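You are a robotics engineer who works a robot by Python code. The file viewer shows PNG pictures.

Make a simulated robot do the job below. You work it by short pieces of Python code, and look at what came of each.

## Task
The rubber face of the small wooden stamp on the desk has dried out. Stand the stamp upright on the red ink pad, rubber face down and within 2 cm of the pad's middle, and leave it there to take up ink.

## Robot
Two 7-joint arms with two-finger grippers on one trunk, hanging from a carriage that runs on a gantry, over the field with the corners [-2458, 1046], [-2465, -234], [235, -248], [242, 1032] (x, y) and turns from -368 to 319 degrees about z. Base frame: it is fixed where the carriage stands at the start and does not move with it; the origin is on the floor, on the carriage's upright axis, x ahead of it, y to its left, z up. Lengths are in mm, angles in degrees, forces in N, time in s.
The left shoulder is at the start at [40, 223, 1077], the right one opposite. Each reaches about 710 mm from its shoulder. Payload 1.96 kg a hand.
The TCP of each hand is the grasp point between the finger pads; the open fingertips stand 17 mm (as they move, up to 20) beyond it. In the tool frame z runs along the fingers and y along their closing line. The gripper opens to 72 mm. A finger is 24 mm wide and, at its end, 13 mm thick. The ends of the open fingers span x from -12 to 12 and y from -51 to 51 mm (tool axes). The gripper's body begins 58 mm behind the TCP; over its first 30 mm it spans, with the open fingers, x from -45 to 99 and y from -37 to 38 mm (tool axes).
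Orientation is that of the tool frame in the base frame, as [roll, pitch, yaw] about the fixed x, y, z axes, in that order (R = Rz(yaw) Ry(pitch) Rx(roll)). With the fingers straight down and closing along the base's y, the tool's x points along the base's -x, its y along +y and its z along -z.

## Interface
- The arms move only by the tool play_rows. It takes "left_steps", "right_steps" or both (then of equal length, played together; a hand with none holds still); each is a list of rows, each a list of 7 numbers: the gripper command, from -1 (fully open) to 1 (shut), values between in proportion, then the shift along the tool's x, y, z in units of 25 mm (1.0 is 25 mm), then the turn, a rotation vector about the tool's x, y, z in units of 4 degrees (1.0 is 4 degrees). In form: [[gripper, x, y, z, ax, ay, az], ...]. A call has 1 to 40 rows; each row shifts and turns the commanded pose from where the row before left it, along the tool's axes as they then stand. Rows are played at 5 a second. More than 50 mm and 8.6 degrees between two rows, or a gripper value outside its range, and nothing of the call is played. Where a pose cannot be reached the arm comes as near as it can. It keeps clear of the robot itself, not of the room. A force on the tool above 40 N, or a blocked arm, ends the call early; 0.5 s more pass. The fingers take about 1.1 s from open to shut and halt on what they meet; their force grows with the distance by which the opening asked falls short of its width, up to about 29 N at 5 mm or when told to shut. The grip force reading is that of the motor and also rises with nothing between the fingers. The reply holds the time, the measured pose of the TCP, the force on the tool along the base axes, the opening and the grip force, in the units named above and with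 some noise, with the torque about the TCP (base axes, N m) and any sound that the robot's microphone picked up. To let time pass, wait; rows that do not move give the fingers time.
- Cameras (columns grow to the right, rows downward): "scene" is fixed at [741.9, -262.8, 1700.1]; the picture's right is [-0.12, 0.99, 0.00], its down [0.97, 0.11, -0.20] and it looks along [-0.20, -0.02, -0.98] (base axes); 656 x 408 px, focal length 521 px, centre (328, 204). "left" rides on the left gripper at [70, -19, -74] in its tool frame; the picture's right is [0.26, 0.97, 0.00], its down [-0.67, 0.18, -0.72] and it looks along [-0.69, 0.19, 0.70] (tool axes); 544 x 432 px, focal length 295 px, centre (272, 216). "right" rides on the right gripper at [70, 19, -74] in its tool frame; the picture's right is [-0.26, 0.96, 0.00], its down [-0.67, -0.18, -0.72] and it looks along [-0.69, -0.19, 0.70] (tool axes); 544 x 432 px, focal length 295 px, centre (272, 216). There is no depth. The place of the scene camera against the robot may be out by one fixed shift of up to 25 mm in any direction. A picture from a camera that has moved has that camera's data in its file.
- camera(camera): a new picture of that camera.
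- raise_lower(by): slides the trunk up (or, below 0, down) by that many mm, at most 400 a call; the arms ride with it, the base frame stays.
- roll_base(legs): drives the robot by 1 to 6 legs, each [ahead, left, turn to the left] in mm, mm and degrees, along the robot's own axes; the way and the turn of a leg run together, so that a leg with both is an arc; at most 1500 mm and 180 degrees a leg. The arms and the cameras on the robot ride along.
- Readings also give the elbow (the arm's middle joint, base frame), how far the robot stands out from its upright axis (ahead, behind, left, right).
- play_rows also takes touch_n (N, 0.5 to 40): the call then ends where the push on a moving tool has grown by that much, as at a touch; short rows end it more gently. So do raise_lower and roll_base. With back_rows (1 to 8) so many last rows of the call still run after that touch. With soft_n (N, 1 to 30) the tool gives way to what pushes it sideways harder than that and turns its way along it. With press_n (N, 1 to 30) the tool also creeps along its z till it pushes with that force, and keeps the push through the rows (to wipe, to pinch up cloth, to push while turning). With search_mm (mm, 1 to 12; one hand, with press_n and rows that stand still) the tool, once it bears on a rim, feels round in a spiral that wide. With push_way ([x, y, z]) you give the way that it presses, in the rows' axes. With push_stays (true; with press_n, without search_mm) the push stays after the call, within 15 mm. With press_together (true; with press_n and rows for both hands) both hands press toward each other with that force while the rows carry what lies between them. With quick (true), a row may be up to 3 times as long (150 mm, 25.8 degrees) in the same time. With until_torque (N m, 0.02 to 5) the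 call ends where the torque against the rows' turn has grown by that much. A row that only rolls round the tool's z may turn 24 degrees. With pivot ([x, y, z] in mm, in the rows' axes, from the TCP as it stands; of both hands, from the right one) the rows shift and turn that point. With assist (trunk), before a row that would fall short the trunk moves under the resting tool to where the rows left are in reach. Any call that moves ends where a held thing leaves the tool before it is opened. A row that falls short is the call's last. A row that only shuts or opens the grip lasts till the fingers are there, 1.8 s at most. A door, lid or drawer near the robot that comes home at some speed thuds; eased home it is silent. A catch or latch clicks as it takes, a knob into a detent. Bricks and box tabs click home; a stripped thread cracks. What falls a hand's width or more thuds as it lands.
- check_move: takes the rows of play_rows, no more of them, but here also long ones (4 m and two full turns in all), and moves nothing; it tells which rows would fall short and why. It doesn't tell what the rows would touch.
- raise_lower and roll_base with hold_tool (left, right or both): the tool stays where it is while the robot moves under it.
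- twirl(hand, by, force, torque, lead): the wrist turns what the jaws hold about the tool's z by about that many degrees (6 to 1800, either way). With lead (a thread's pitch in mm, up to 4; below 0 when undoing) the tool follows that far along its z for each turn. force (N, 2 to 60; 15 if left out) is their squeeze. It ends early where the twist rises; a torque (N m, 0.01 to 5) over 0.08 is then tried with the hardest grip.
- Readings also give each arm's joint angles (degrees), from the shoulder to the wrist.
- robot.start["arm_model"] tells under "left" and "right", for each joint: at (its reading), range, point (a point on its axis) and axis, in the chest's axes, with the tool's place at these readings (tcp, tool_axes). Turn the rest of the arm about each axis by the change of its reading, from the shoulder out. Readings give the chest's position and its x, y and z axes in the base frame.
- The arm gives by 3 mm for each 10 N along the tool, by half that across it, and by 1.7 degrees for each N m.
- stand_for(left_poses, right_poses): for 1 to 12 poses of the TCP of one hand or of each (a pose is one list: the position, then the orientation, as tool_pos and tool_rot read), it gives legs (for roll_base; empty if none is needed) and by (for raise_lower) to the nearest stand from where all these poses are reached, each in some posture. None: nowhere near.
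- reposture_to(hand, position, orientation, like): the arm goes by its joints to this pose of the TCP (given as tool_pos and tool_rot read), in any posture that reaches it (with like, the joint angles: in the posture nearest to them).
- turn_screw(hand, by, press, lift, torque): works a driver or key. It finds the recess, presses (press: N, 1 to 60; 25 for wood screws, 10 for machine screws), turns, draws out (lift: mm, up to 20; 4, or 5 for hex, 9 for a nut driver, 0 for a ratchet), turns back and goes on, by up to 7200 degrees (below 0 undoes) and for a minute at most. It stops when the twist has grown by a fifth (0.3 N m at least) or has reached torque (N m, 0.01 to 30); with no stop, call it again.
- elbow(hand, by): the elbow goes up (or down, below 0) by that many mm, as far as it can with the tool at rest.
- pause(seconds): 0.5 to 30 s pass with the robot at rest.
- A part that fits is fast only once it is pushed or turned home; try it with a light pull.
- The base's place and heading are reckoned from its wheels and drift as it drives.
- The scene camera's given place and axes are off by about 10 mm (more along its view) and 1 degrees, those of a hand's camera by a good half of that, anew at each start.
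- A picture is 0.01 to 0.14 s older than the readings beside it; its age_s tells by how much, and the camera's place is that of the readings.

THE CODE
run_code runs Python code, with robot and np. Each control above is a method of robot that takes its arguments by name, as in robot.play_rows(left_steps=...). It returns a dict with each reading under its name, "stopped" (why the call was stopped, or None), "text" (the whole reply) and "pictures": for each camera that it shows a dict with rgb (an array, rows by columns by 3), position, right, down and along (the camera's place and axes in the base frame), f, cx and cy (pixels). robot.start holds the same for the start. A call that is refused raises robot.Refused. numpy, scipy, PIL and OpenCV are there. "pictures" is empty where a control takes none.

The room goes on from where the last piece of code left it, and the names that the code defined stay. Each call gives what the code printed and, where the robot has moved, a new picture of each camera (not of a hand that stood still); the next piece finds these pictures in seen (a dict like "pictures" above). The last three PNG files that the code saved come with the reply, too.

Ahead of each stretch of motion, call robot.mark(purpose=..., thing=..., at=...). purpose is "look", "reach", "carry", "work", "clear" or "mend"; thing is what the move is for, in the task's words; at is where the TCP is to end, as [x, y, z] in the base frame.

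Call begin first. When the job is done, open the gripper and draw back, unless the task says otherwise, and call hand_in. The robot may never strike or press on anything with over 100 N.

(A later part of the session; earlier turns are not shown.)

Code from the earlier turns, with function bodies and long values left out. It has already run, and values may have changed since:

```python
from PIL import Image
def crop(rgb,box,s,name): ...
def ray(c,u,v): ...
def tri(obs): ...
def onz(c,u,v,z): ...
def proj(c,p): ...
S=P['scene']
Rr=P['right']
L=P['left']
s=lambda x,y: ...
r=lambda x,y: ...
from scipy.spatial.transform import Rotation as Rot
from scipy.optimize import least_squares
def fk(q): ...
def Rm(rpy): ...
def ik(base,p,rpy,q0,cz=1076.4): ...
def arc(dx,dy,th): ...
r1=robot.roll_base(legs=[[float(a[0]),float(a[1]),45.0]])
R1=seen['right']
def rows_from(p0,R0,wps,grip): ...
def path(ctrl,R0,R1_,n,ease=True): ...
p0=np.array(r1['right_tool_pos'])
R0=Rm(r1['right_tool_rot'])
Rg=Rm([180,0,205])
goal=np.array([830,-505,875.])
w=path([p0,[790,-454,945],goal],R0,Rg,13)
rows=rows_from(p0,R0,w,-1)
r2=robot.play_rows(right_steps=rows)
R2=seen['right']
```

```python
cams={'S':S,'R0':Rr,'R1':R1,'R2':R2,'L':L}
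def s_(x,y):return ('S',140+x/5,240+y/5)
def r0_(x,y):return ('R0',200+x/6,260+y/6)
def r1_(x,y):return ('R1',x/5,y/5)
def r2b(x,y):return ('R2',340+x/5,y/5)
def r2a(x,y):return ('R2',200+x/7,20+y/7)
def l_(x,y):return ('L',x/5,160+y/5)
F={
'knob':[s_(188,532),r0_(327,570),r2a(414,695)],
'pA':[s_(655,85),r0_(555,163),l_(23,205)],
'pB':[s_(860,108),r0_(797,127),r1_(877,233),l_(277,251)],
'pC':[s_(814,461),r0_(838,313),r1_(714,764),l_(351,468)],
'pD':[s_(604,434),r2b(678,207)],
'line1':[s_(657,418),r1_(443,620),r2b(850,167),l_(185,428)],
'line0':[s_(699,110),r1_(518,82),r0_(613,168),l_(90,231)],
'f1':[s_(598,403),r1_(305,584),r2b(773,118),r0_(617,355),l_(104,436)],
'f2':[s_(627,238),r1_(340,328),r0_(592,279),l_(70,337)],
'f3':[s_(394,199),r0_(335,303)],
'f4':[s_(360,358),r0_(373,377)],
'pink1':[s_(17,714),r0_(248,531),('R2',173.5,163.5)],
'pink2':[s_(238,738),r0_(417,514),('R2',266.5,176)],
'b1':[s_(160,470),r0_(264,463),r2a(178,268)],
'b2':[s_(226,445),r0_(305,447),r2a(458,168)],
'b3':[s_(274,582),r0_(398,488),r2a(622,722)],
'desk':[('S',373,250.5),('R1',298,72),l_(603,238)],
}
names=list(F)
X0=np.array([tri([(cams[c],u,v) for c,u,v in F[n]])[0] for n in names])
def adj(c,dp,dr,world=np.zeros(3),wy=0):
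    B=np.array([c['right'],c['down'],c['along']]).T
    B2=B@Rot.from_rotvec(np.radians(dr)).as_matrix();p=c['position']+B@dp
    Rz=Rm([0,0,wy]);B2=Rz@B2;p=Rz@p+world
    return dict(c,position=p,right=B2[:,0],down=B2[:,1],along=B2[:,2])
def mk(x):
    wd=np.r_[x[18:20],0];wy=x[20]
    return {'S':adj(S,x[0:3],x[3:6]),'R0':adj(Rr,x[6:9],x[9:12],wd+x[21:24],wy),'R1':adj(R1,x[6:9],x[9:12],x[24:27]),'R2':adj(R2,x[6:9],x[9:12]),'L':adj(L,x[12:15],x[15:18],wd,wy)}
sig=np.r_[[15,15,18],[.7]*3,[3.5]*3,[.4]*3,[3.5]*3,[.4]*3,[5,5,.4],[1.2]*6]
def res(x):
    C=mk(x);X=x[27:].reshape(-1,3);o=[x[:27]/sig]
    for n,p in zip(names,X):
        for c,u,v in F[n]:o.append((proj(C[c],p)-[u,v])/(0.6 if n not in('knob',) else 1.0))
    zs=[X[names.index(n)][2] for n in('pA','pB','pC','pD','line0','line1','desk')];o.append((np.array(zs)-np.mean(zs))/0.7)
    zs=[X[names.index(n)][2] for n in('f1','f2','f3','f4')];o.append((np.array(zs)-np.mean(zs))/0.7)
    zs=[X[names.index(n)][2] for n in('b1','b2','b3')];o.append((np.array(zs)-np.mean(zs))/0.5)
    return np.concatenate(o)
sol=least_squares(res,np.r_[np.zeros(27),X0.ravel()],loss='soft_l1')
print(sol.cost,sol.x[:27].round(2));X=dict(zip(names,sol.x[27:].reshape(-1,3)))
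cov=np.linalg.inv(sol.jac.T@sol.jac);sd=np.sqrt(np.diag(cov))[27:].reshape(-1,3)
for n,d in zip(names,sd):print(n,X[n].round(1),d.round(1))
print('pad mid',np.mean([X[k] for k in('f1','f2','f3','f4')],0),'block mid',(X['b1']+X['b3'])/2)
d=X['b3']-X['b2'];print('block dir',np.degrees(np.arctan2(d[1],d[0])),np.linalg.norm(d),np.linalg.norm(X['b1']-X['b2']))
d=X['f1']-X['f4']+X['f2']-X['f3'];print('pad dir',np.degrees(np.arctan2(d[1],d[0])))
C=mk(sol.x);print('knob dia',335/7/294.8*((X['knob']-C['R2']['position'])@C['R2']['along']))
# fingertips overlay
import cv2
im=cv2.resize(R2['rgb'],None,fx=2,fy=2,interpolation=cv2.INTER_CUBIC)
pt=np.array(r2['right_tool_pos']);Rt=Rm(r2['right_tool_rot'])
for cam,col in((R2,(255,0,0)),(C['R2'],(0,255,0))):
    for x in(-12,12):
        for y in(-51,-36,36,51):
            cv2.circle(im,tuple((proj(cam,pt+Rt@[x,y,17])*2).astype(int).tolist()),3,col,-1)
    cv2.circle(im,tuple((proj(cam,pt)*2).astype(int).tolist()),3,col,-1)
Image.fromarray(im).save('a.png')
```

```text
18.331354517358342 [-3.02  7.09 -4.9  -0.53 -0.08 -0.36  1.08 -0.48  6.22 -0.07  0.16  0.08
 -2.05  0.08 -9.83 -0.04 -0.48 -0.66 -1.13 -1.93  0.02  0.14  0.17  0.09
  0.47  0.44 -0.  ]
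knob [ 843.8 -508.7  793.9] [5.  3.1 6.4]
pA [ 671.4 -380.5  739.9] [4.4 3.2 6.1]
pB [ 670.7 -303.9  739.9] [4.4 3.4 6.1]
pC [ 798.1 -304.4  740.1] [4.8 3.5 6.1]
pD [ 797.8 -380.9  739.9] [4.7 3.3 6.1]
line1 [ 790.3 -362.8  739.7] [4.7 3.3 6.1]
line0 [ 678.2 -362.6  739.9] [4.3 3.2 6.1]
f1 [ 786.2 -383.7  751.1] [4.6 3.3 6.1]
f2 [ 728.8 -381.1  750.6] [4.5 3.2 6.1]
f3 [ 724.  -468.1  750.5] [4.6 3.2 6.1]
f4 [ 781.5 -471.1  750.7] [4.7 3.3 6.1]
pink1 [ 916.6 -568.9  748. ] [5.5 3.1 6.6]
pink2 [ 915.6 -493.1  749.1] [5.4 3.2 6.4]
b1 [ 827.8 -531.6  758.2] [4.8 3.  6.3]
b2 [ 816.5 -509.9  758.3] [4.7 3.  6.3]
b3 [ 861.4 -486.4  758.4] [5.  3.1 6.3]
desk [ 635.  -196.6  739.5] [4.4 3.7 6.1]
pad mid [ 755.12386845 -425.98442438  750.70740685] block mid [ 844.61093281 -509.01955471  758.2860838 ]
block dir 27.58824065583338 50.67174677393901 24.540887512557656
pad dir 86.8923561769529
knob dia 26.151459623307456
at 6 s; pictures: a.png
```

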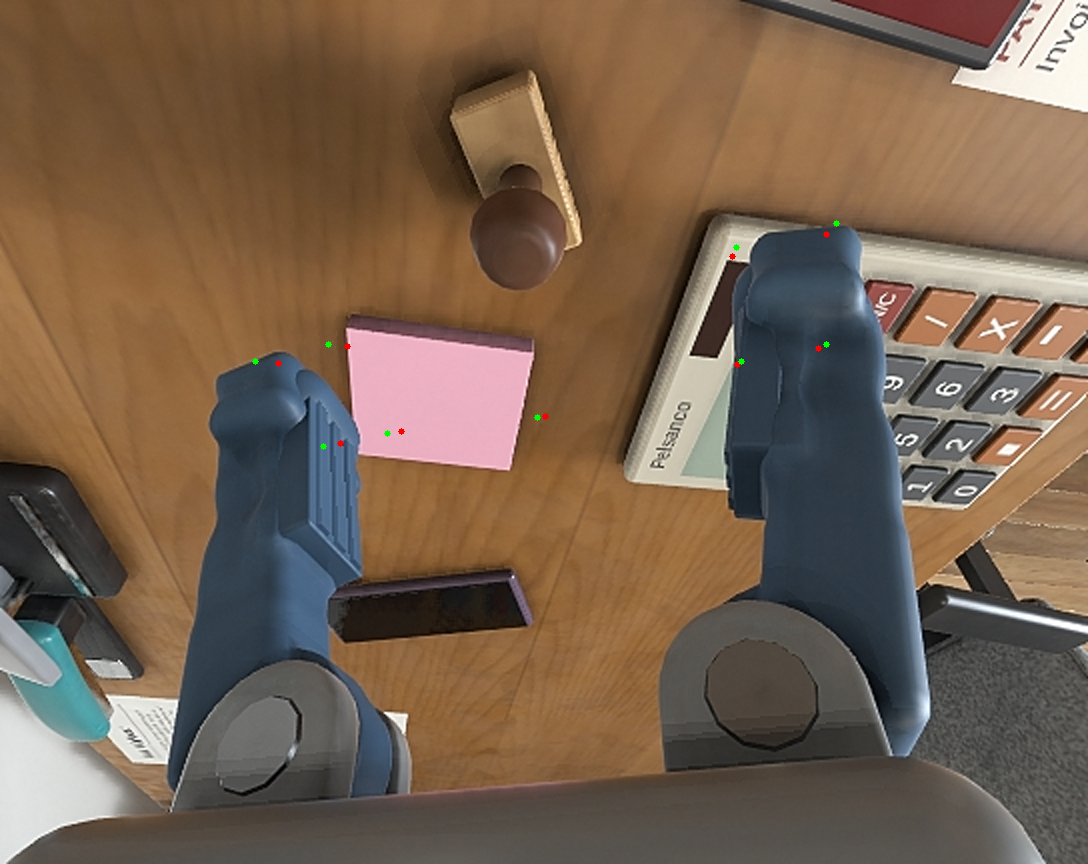

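```python
p0=np.array(r2['right_tool_pos']);R0=Rm(r2['right_tool_rot'])
goal=np.array([843.3,-508.7,794.]);Rg=Rm([180,0,207.5])
w=path([p0,[843.3,-508.7,845],goal],R0,Rg,8)
rows=rows_from(p0,R0,w,np.linspace(-0.92,-0.35,8))
print(robot.check_move(right_steps=rows)['text'])
robot.mark(purpose='reach',thing='wooden stamp',at=goal.tolist())
r3=robot.play_rows(right_steps=rows)
print(r3['text'])
```

```text
every row is in reach
time_s: 7.8
left_tool_pos: [455.1, 14.2, 1011.2]
left_tool_rot: [180.0, -0.1, -135.0]
left_wrist_force: [-0.7, 1.2, -0.2]
left_moment: [-0.07, -0.01, -0.01]
left_width: 72.2
left_finger_force: 0.1
left_joint angles: [146.5, -2.0, 64.5, 99.6, 50.7, -51.1, 17.1]
left_elbow: [229.8, 70.6, 1286.6]
right_tool_pos: [843.1, -509.4, 794.7]
right_tool_rot: [-179.9, 0.2, -153.1]
right_wrist_force: [-0.5, -0.5, -1.0]
right_moment: [0.01, 0.0, -0.02]
right_width: 48.1
right_finger_force: 0.0
right_joint angles: [126.4, 57.6, -46.0, 62.9, -18.8, -44.4, -36.1]
right_elbow: [650.4, -414.7, 1134.6]
right joints allow a turn about the tool's z of: [270.0, -200.0]
trunk travel left (down, up): [-400.0, 440.0]
robot x, y, heading: [225.3, -194.2, 45.0]
stands out: [357.0, 94.0, 282.0, 705.0]
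chest position: [225.4, -197.5, 1077.4]
chest axes: [[0.7074, 0.7068, 0.0], [-0.7068, 0.7074, 0.0], [0.0, 0.0, 1.0]]
at 8 s; pictures: scene, right
```

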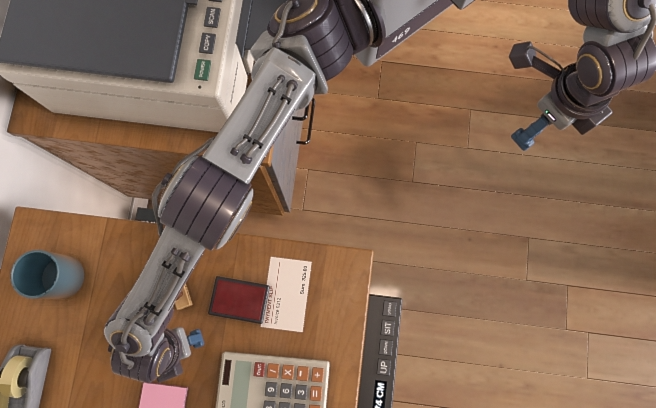

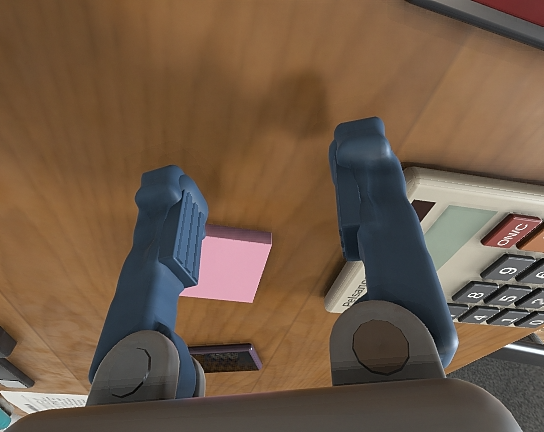

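```python
S3=robot.camera(camera='scene')['pictures']['scene']
x=robot.camera(camera='right');R3=x['pictures']['right'];print(x['text'])
crop(S3['rgb'],(120,250,280,390),7,'a.png')
crop(seen['scene']['rgb'],(120,250,280,390),7,'b.png')
crop(R3['rgb'],(0,0,544,432),2,'c.png')
print({a:b for a,b in R3.items() if a!='rgb'})
print(onz(C['S'],185,298,758))
```

```text
taken
{'position': array([ 773.5, -522.5,  868.6]), 'right': array([-0.2046,  0.9788, -0.0023]), 'down': array([0.6809, 0.1441, 0.718 ]), 'along': array([ 0.7031,  0.1454, -0.696 ]), 'f': 294.8, 'cx': 272.0, 'cy': 216.0, 'age_s': 0.1}
[ 763.9 -520.4  758. ]
at 8 s; pictures: a.png, b.png, c.png
```

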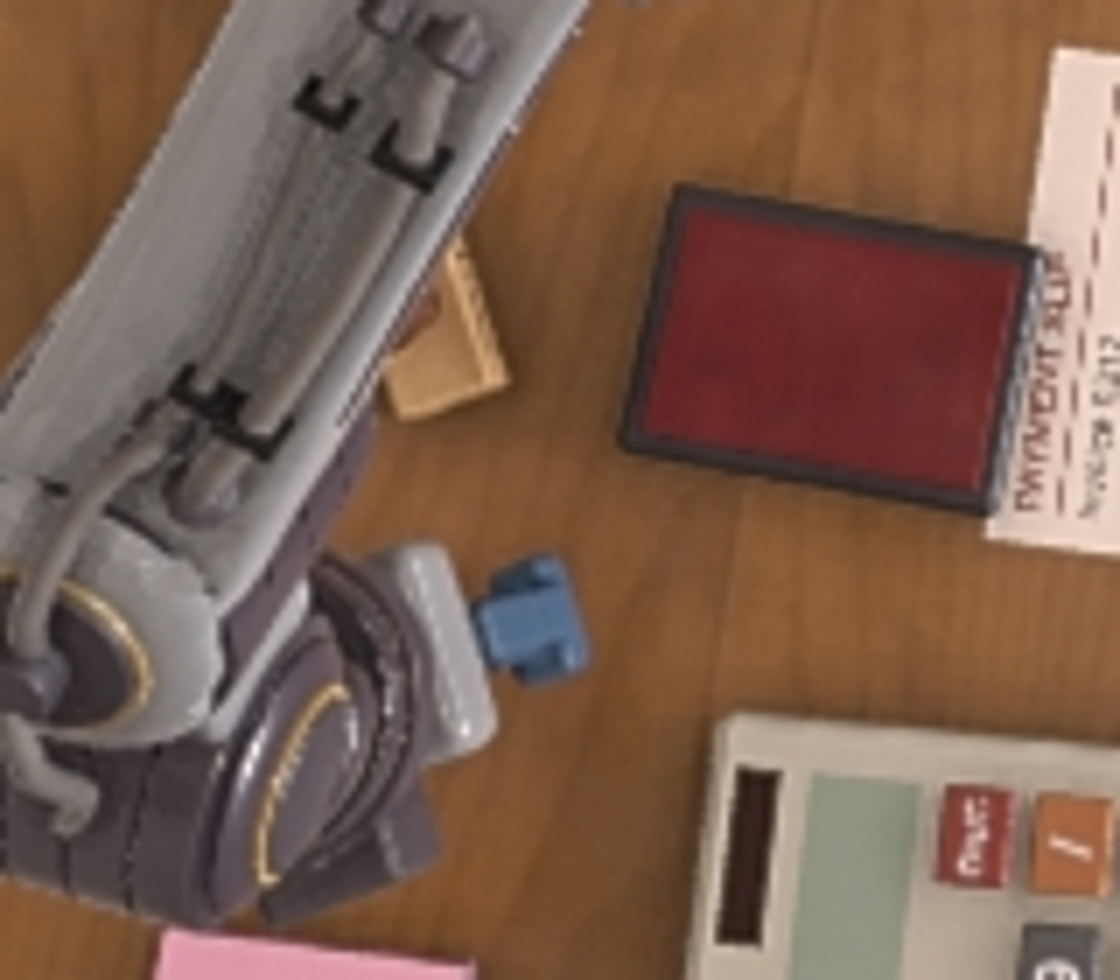

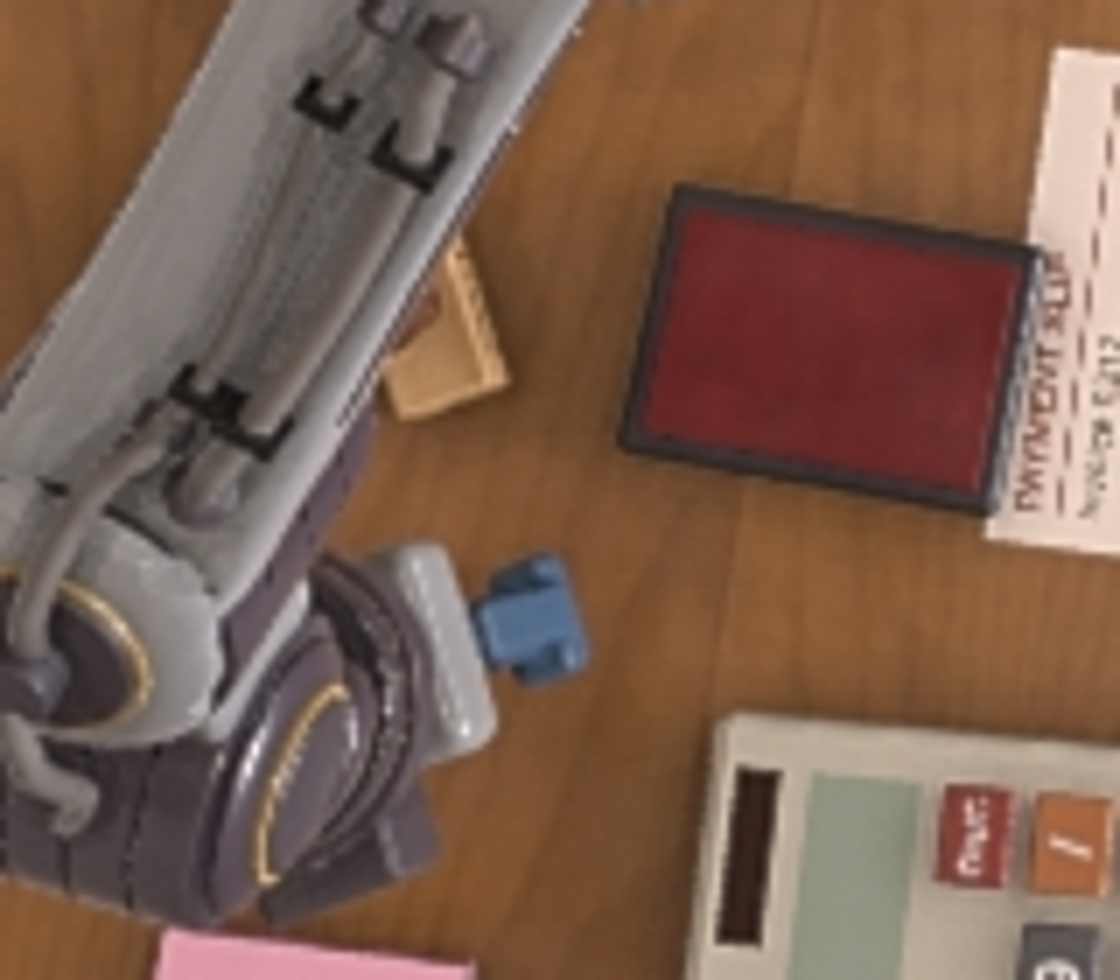

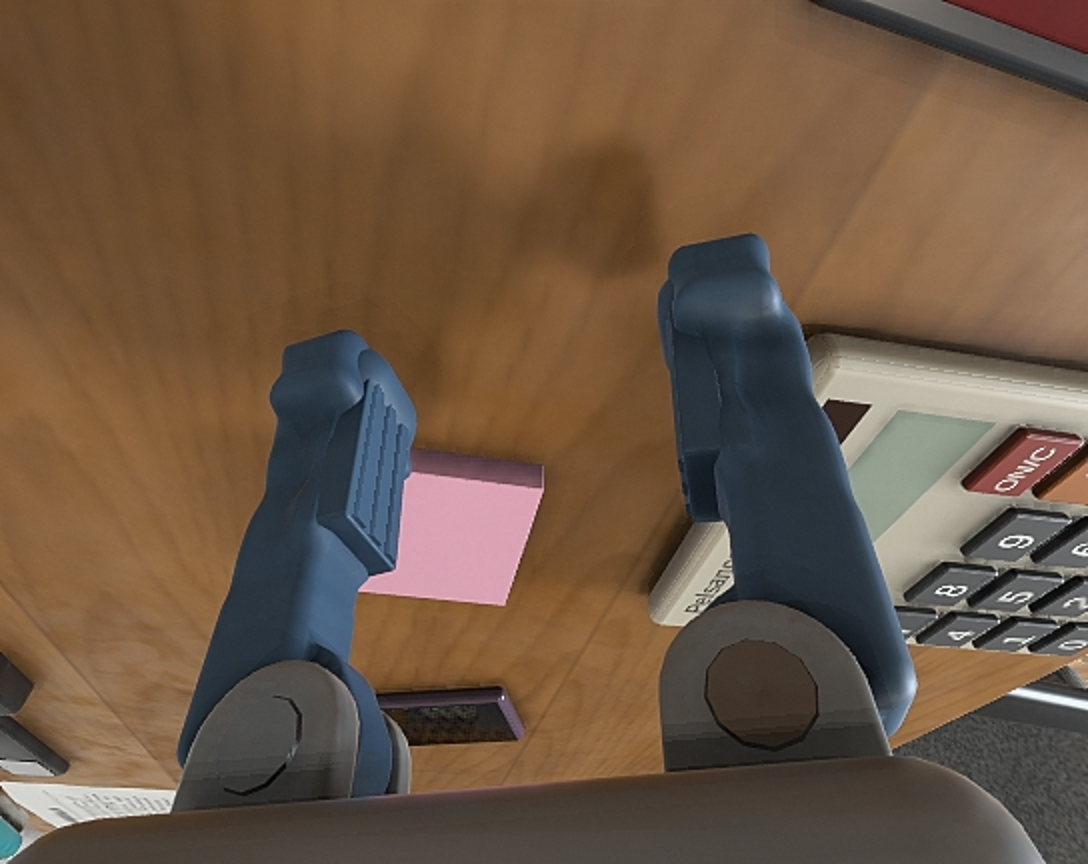

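```python
Sc=C['S']
old3=onz(Sc,*s_(274,582)[1:],758.3);old4=onz(Sc,*s_(208,608)[1:],758.3)
new3=onz(Sc,120+495/7,250+385/7,758.3);new4=onz(Sc,120+400/7,250+419/7,758.3)
print(old3,old4,new3,new4,new3-old3,new4-old4)
knob=X['knob']+(new3-old3+new4-old4)/2;print(knob)
p0=np.array(r3['right_tool_pos']);R0=Rm(r3['right_tool_rot'])
goal=np.array([knob[0],knob[1],848.]);Rg=Rm([180,0,207.5])
w=path([p0,[838,-510,852],[800,-516,852],goal],R0,Rg,9)
print(np.array([a for a,b in w]).round(0))
rows=rows_from(p0,R0,w,-0.45)
print(robot.check_move(right_steps=rows)['text'])
```

```text
[ 860.8 -485.8  758.3] [ 872.2 -507.1  758.3] [ 774.7 -508.1  758.3] [ 786.  -530.6  758.3] [-86.1 -22.3   0. ] [-86.2 -23.5   0. ]
[ 757.69350077 -531.57843272  793.87351957]
[[ 842. -510.  805.]
 [ 838. -510.  818.]
 [ 831. -511.  831.]
 [ 821. -513.  841.]
 [ 807. -517.  847.]
 [ 792. -520.  849.]
 [ 778. -525.  849.]
 [ 765. -529.  849.]
 [ 758. -532.  848.]]
every row is in reach
at 8 s; pictures: scene
```

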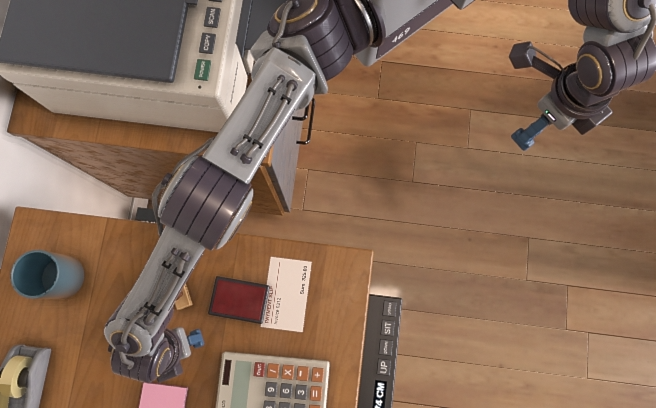

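```python
robot.mark(purpose='mend',thing='wooden stamp',at=goal.tolist())
r4=robot.play_rows(right_steps=rows)
print(r4['text'])
```

```text
time_s: 10.1
left_tool_pos: [455.2, 14.2, 1011.2]
left_tool_rot: [180.0, -0.1, -135.0]
left_wrist_force: [0.2, -0.4, 0.0]
left_moment: [0.01, -0.01, 0.01]
left_width: 72.2
left_finger_force: 0.1
left_joint angles: [146.5, -1.9, 64.5, 99.6, 50.6, -51.1, 17.1]
left_elbow: [229.8, 70.6, 1286.6]
right_tool_pos: [758.7, -531.3, 848.5]
right_tool_rot: [-179.8, 0.0, -152.1]
right_wrist_force: [-0.1, 0.0, -0.1]
right_moment: [-0.02, -0.03, 0.02]
right_width: 51.9
right_finger_force: 0.0
right_joint angles: [145.7, 44.3, -73.1, 91.8, -26.7, -34.5, -44.1]
right_elbow: [628.7, -397.6, 1211.7]
right joints allow a turn about the tool's z of: [230.0, -150.0]
trunk travel left (down, up): [-400.0, 440.0]
robot x, y, heading: [225.4, -194.2, 45.0]
stands out: [357.0, 94.0, 282.0, 661.0]
chest position: [225.5, -197.5, 1077.4]
chest axes: [[0.7074, 0.7068, 0.0], [-0.7068, 0.7074, 0.0], [0.0, 0.0, 1.0]]
at 10 s; pictures: scene, right
```

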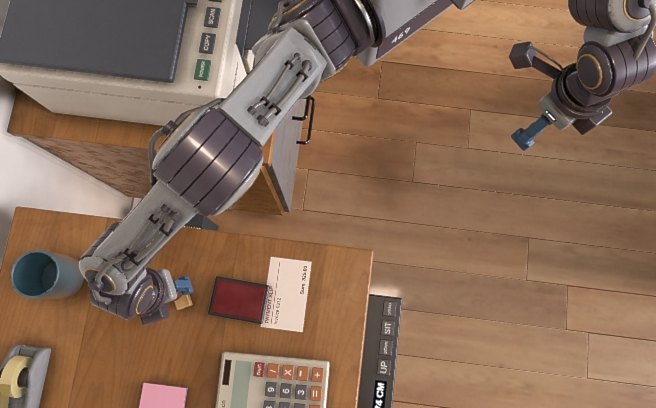

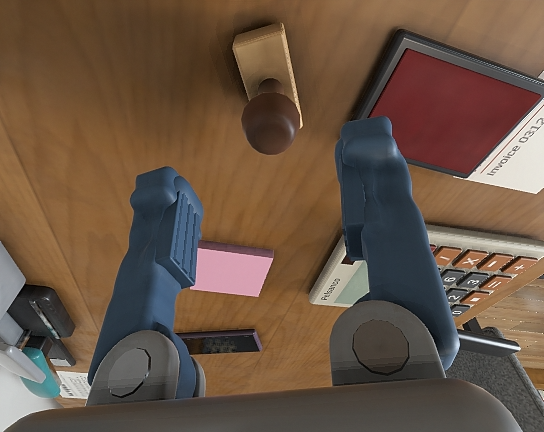

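```python
R4=seen['right']
crop(R4['rgb'],(210,10,330,165),6,'a.png')
crop(R4['rgb'],(344,20,544,200),5,'b.png')
C4=adj(R4,sol.x[6:9],sol.x[9:12])
print('knob',onz(C4,270.5,123.5,794))
for k in('f1','f2','f3','f4','line1','pink2'):print(k,(proj(C4,X[k])-[344,20])*5)
```

```text
knob [ 757.6 -531.6  794. ]
f1 [607.31665197 761.2597641 ]
f2 [965.23785747 371.47751606]
f3 [304.49692032 140.79188484]
f4 [ 46.5255237  611.10774352]
line1 [674.03019444 760.66920721]
pink2 [-352.22311828 1180.70412541]
at 10 s; pictures: a.png, b.png
```

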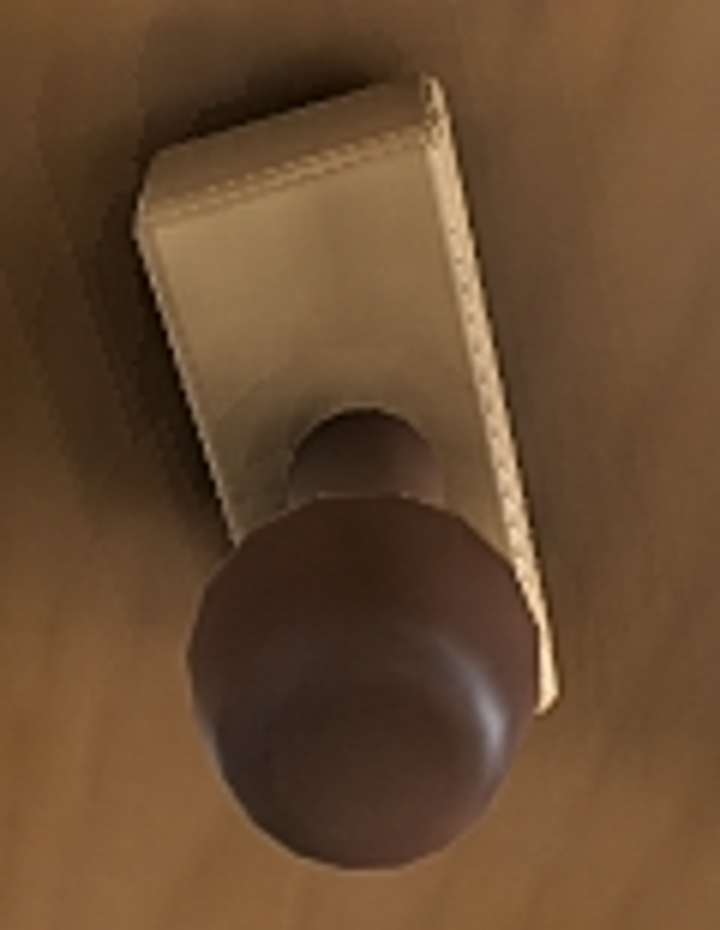

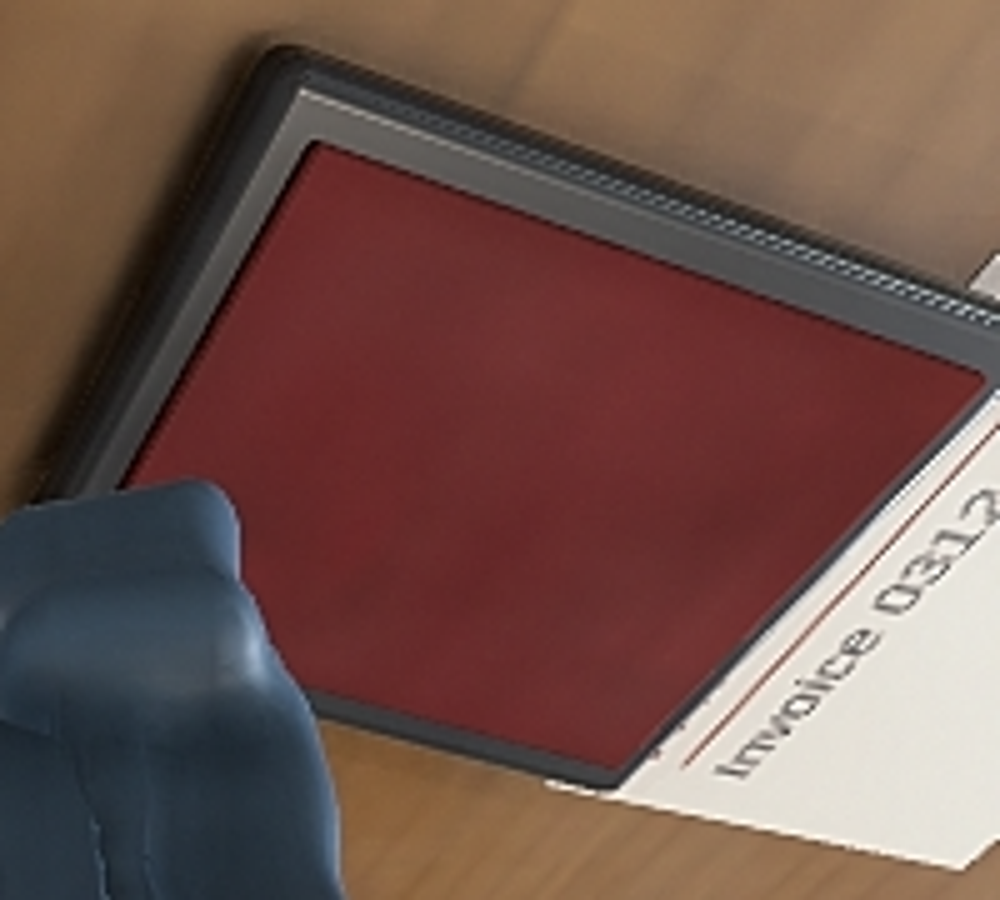

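```python
p0=np.array(r4['right_tool_pos']);R0=Rm(r4['right_tool_rot'])
goal=np.array([757.6,-531.6,793.5]);Rg=Rm([180,0,207.5])
w=path([p0,goal],R0,Rg,6)
rows=rows_from(p0,R0,w,-0.45)
robot.mark(purpose='reach',thing='wooden stamp',at=goal.tolist())
r5=robot.play_rows(right_steps=rows)
print(r5['text'])
```

```text
time_s: 11.8
left_tool_pos: [455.2, 14.1, 1011.2]
left_tool_rot: [180.0, -0.1, -135.0]
left_wrist_force: [0.2, -0.4, -0.5]
left_moment: [0.0, 0.02, 0.0]
left_width: 72.2
left_finger_force: 0.0
left_joint angles: [146.5, -1.9, 64.5, 99.6, 50.6, -51.1, 17.1]
left_elbow: [229.8, 70.6, 1286.6]
right_tool_pos: [756.9, -531.5, 791.7]
right_tool_rot: [-180.0, -0.1, -152.5]
right_wrist_force: [-0.1, 0.0, -0.2]
right_moment: [0.0, 0.01, -0.02]
right_width: 51.9
right_finger_force: 0.1
right_joint angles: [138.7, 51.8, -65.0, 88.5, -23.4, -29.2, -44.4]
right_elbow: [638.3, -410.6, 1173.2]
right joints allow a turn about the tool's z of: [240.0, -160.0]
trunk travel left (down, up): [-400.0, 440.0]
robot x, y, heading: [225.4, -194.2, 45.0]
stands out: [357.0, 94.0, 282.0, 659.0]
chest position: [225.5, -197.5, 1077.4]
chest axes: [[0.7074, 0.7068, 0.0], [-0.7068, 0.7074, 0.0], [0.0, 0.0, 1.0]]
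at 12 s; pictures: scene, right
```

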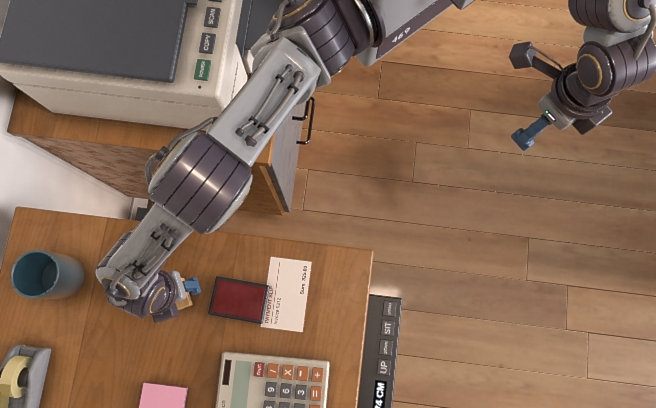

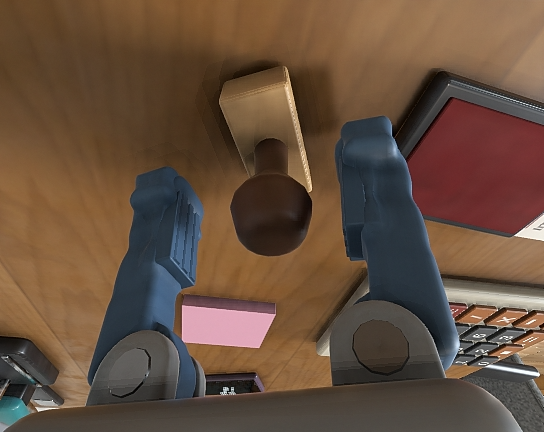

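```python
R5=seen['right'];C5=adj(R5,sol.x[6:9],sol.x[9:12])
print(tri([(C4,270.5,123.5),(C5,271.5,214)]))
robot.mark(purpose='reach',thing='wooden stamp',at=r5['right_tool_pos'])
r6=robot.play_rows(right_steps=[[1,0,0,0,0,0,0]])
print(r6['text'])
```

```text
(array([ 757.1, -531.2,  794.8]), [0.4, 0.4])
time_s: 13.0
left_tool_pos: [455.1, 14.2, 1011.2]
left_tool_rot: [180.0, -0.1, -135.0]
left_wrist_force: [-1.1, 0.5, -0.3]
left_mean force: [-0.04, -0.28, 0.01]
left_moment: [-0.01, -0.02, 0.01]
left_width: 72.2
left_finger_force: 0.0
left_joint angles: [146.5, -1.9, 64.5, 99.6, 50.6, -51.1, 17.1]
left_elbow: [229.8, 70.6, 1286.6]
right_tool_pos: [756.9, -531.3, 791.4]
right_tool_rot: [-180.0, -0.1, -152.5]
right_wrist_force: [0.9, -0.8, 0.0]
right_mean force: [-0.01, 0.06, 0.14]
right_moment: [-0.07, -0.01, -0.03]
right_width: 18.8
right_finger_force: 28.9
right_joint angles: [138.6, 51.8, -65.0, 88.5, -23.4, -29.1, -44.4]
right_elbow: [638.3, -410.6, 1173.2]
right joints allow a turn about the tool's z of: [240.0, -160.0]
trunk travel left (down, up): [-400.0, 440.0]
robot x, y, heading: [225.4, -194.2, 45.0]
stands out: [357.0, 94.0, 282.0, 659.0]
chest position: [225.4, -197.5, 1077.4]
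chest axes: [[0.7074, 0.7068, 0.0], [-0.7068, 0.7074, 0.0], [0.0, 0.0, 1.0]]
at 13 s; pictures: scene, right
```

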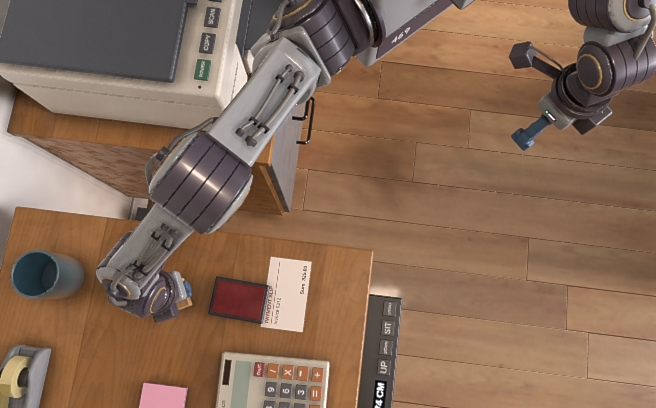

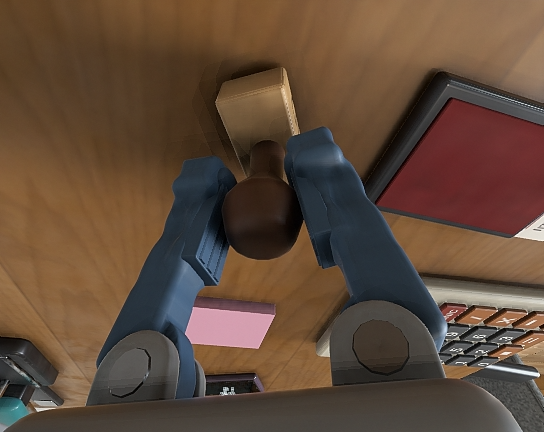

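```python
p0=np.array(r6['right_tool_pos']);R0=Rm(r6['right_tool_rot'])
goal=np.array([754.3,-424.5,817.]);Rg=Rm([180,0,266.5])
n=13
w=path([p0,[757,-531,862],[754.3,-424.5,862],goal],R0,Rg,n)
# begin the turn only once the stamp is off the desk
rv=Rot.from_matrix(R0.T@Rg).as_rotvec()
tt=np.clip((np.arange(1,n+1)-1)/(n-1),0,1);tt=0.4*tt+0.6*(3*tt**2-2*tt**3)
w=[(a,R0@Rot.from_rotvec(rv*t).as_matrix()) for (a,b),t in zip(w,tt)]
rows=rows_from(p0,R0,w,1)
print(np.array([a for a,b in w]).round(0),np.round(rows,2)[:,6])
ck=robot.check_move(right_steps=rows)['text'];print(ck)
if 'every row is in reach' in ck:
    robot.mark(purpose='carry',thing='wooden stamp',at=goal.tolist())
    r7=robot.play_rows(right_steps=rows)
    print(r7['text'])
```

```text
[[ 757. -531.  799.]
 [ 757. -529.  810.]
 [ 757. -523.  821.]
 [ 757. -514.  832.]
 [ 756. -501.  841.]
 [ 756. -486.  846.]
 [ 755. -470.  848.]
 [ 755. -454.  847.]
 [ 755. -442.  842.]
 [ 755. -433.  836.]
 [ 754. -427.  829.]
 [ 754. -425.  822.]
 [ 754. -424.  817.]] [ 0.   -0.67 -0.97 -1.22 -1.4  -1.53 -1.59 -1.59 -1.53 -1.4  -1.22 -0.97
 -0.67]
every row is in reach
time_s: 16.1
left_tool_pos: [455.1, 14.2, 1011.2]
left_tool_rot: [180.0, -0.1, -135.0]
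left_wrist_force: [-0.4, 0.8, -0.9]
left_moment: [0.01, -0.01, -0.02]
left_width: 72.2
left_finger_force: 0.0
left_joint angles: [146.5, -2.0, 64.5, 99.6, 50.7, -51.1, 17.1]
left_elbow: [229.8, 70.6, 1286.6]
right_tool_pos: [753.9, -425.7, 818.3]
right_tool_rot: [-179.9, 0.0, -93.6]
right_wrist_force: [0.9, 0.2, -0.6]
right_moment: [0.0, 0.01, 0.03]
right_width: 18.8
right_finger_force: 29.0
right_joint angles: [127.9, 29.3, -61.1, 103.9, -35.9, -21.4, -86.3]
right_elbow: [641.6, -306.2, 1200.3]
right joints allow a turn about the tool's z of: [280.0, -100.0]
trunk travel left (down, up): [-400.0, 440.0]
robot x, y, heading: [225.4, -194.2, 45.0]
stands out: [357.0, 94.0, 282.0, 587.0]
chest position: [225.4, -197.5, 1077.4]
chest axes: [[0.7074, 0.7068, 0.0], [-0.7068, 0.7074, 0.0], [0.0, 0.0, 1.0]]
at 16 s; pictures: scene, right
```

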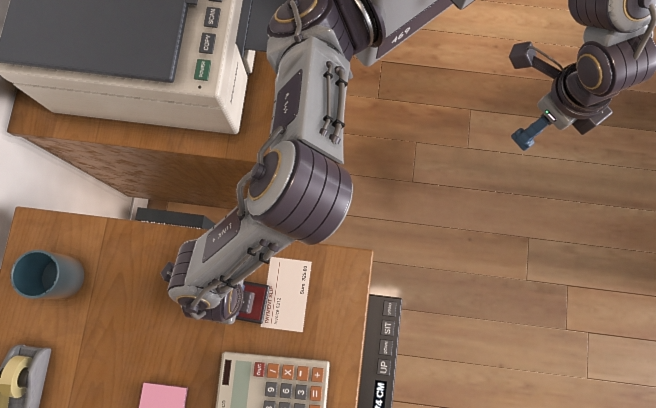

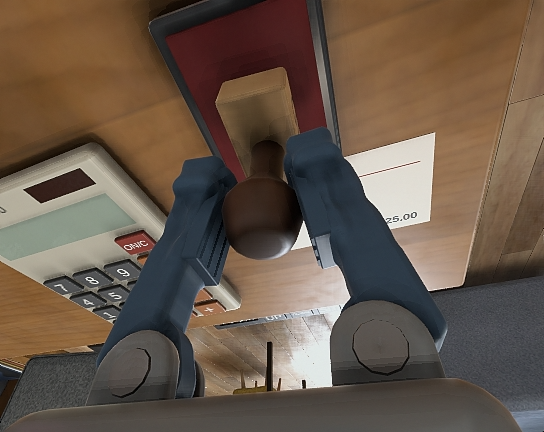

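```python
R7=seen['right'];C7=adj(R7,sol.x[6:9],sol.x[9:12])
for k in('f1','f2','f3','f4','pB'):print(k,proj(C7,X[k]))
print('f4 seen',onz(C7,166,36,750.7),X['f4'])
zt=758.3+(r7['right_tool_pos'][2]-r6['right_tool_pos'][2])
b1=onz(C7,215.5,103,zt);b2=onz(C7,286,84,zt);print(b1,b2,(b1+b2)/2+25.3*np.array([np.cos(np.radians(87)),np.sin(np.radians(87)),0]))
crop(R7['rgb'],(130,0,370,270),4,'a.png')
```

```text
f1 [240.09123494 190.73345847]
f2 [335.06820234 168.54803102]
f3 [305.69908729 -18.51660462]
f4 [164.89611428  31.05393793]
pB [431.31987197 220.38637044]
f4 seen [ 782.  -469.4  750.7] [ 781.46611157 -471.07682054  750.65853137]
[ 764.2 -450.6  785.2] [ 738.6 -448.9  785.2] [ 752.72409969 -424.48467277  785.2       ]
at 16 s; pictures: a.png
```

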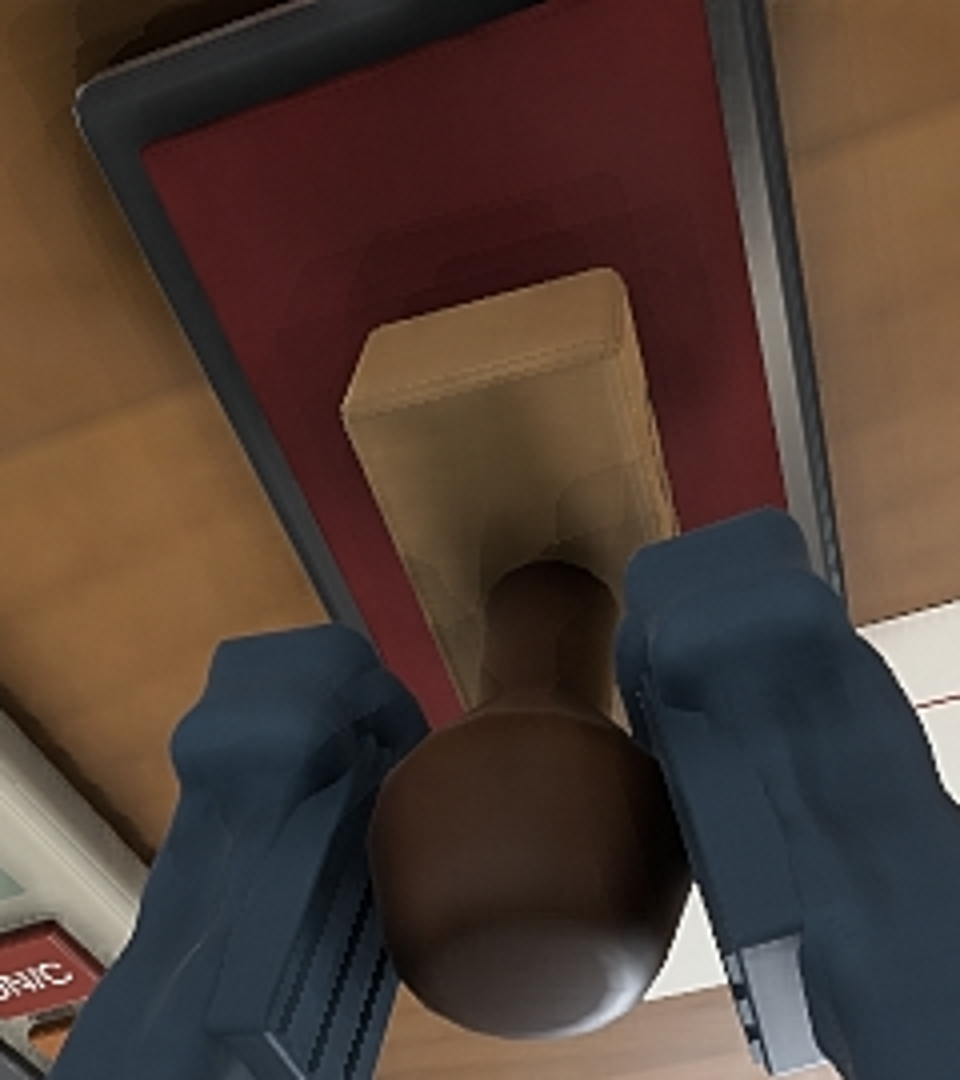

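```python
p0=np.array(r7['right_tool_pos']);R0=Rm(r7['right_tool_rot'])
dz=np.cumsum([4,4,3,2,1.5,1.5,1.5,1.5,1.5]);dx=[0.8,1.5,2,2,2,2,2,2,2]
w=[(p0+[a,0,-b],R0) for a,b in zip(dx,dz)]
rows=rows_from(p0,R0,w,1)
robot.mark(purpose='carry',thing='wooden stamp',at=[755.9,-425.5,802])
r8=robot.play_rows(right_steps=rows,touch_n=2.5)
print(r8['text'])
```

```text
time_s: 17.9
left_tool_pos: [455.2, 14.1, 1011.2]
left_tool_rot: [180.0, -0.1, -135.0]
left_wrist_force: [0.7, 0.0, 0.6]
left_moment: [0.02, 0.0, 0.0]
left_width: 72.2
left_finger_force: 0.2
left_joint angles: [146.5, -1.9, 64.5, 99.6, 50.7, -51.1, 17.1]
left_elbow: [229.8, 70.6, 1286.6]
right_tool_pos: [756.3, -425.9, 804.6]
right_tool_rot: [-179.9, 0.0, -93.7]
right_wrist_force: [0.3, 0.0, 1.1]
right_moment: [-0.02, -0.05, 0.02]
right_width: 17.7
right_finger_force: 29.5
right_joint angles: [125.8, 31.0, -59.0, 102.1, -35.2, -20.3, -85.9]
right_elbow: [646.8, -307.2, 1188.8]
right joints allow a turn about the tool's z of: [290.0, -100.0]
trunk travel left (down, up): [-400.0, 440.0]
robot x, y, heading: [225.4, -194.2, 45.0]
stands out: [357.0, 94.0, 282.0, 590.0]
chest position: [225.5, -197.5, 1077.3]
chest axes: [[0.7074, 0.7068, 0.0], [-0.7068, 0.7074, 0.0], [0.0, 0.0, 1.0]]
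stopped in row 7 (right hand): the force on the tool changed by as much as was asked; the commanded pose now lies on the row's line, as far along as the tool got
at 18 s; pictures: scene, right
```

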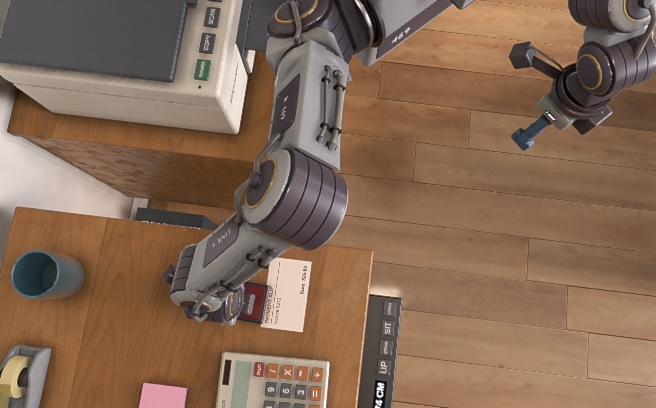

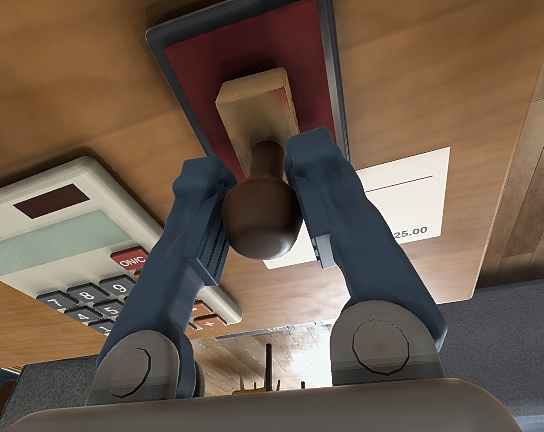

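```python
p0=np.array(r8['right_tool_pos']);R0=Rm(r8['right_tool_rot'])
goal=p0+[-10,-45,115]
w=path([p0,p0+[0,0,70],p0+[0,0,100],goal],R0,R0,9)
rows=[[-0.45,0,0,0,0,0,0]]+rows_from(p0,R0,w,np.linspace(-0.6,-1,9))
ck=robot.check_move(right_steps=rows)['text'];print(ck)
if 'every row is in reach' in ck:
    robot.mark(purpose='clear',thing='wooden stamp',at=goal.tolist())
    r9=robot.play_rows(right_steps=rows)
    print(r9['text'])
```

```text
every row is in reach
time_s: 21.1
left_tool_pos: [455.1, 14.2, 1011.2]
left_tool_rot: [180.0, -0.1, -135.0]
left_wrist_force: [0.2, 0.3, -0.2]
left_moment: [0.03, -0.01, 0.01]
left_width: 72.2
left_finger_force: 0.1
left_joint angles: [146.5, -1.9, 64.6, 99.6, 50.6, -51.1, 17.1]
left_elbow: [229.8, 70.6, 1286.6]
right_tool_pos: [746.4, -469.7, 918.6]
right_tool_rot: [-180.0, -0.1, -93.6]
right_wrist_force: [-0.7, -0.3, 0.2]
right_moment: [-0.02, -0.02, 0.0]
right_width: 70.3
right_finger_force: 0.1
right_joint angles: [142.4, 24.5, -79.4, 103.8, -42.2, -36.5, -91.5]
right_elbow: [606.3, -320.2, 1253.8]
right joints allow a turn about the tool's z of: [280.0, -90.0]
trunk travel left (down, up): [-400.0, 440.0]
robot x, y, heading: [225.4, -194.2, 45.0]
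stands out: [357.0, 94.0, 282.0, 614.0]
chest position: [225.5, -197.5, 1077.4]
chest axes: [[0.7074, 0.7068, 0.0], [-0.7068, 0.7074, 0.0], [0.0, 0.0, 1.0]]
at 21 s; pictures: scene, right
```

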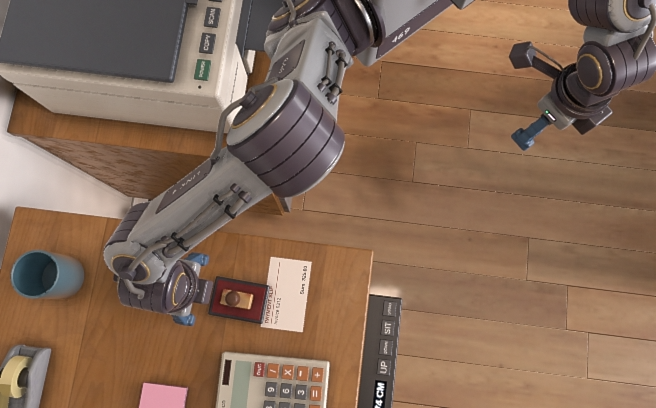

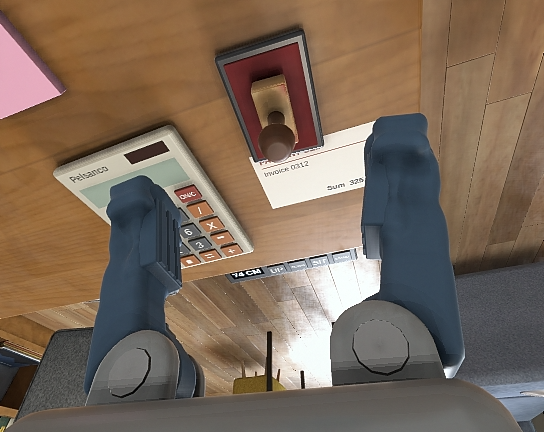

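```python
S9=robot.camera(camera='scene')['pictures']['scene'];R9=robot.camera(camera='right')['pictures']['right']
C9=adj(R9,sol.x[6:9],sol.x[9:12])
k,e=tri([(Sc,232.5,298.3),(C9,276.5,142)]);mid=np.mean([X[f] for f in('f1','f2','f3','f4')],0)
print('knob',k,e,'pad middle',mid.round(1),'offset',np.linalg.norm((k-mid)[:2]).round(1))
crop(S9['rgb'],(195,260,285,340),9,'a.png');crop(R9['rgb'],(200,15,345,180),5,'b.png')
```

```text
knob [ 754.3 -427.1  808.5] [0.5, 0.5] pad middle [ 755.1 -426.   750.7] offset 1.4
at 21 s; pictures: a.png, b.png
```

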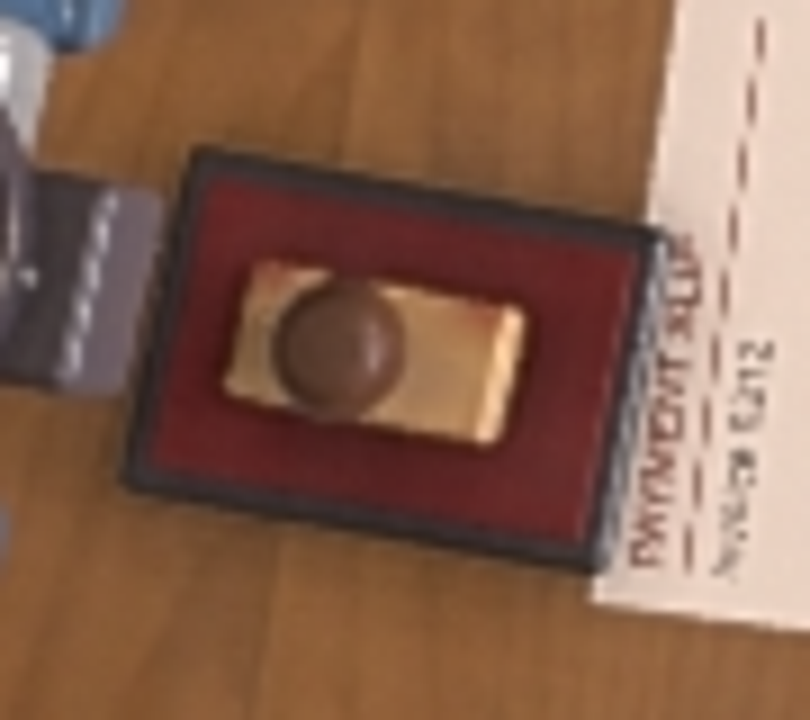

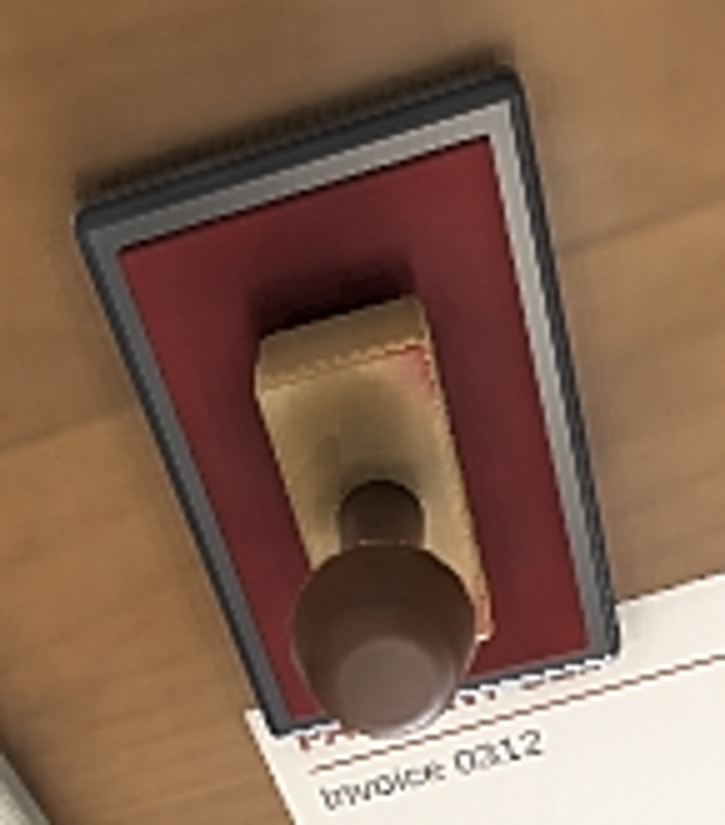

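Request:
hand_in()

```text
Handed in.
```

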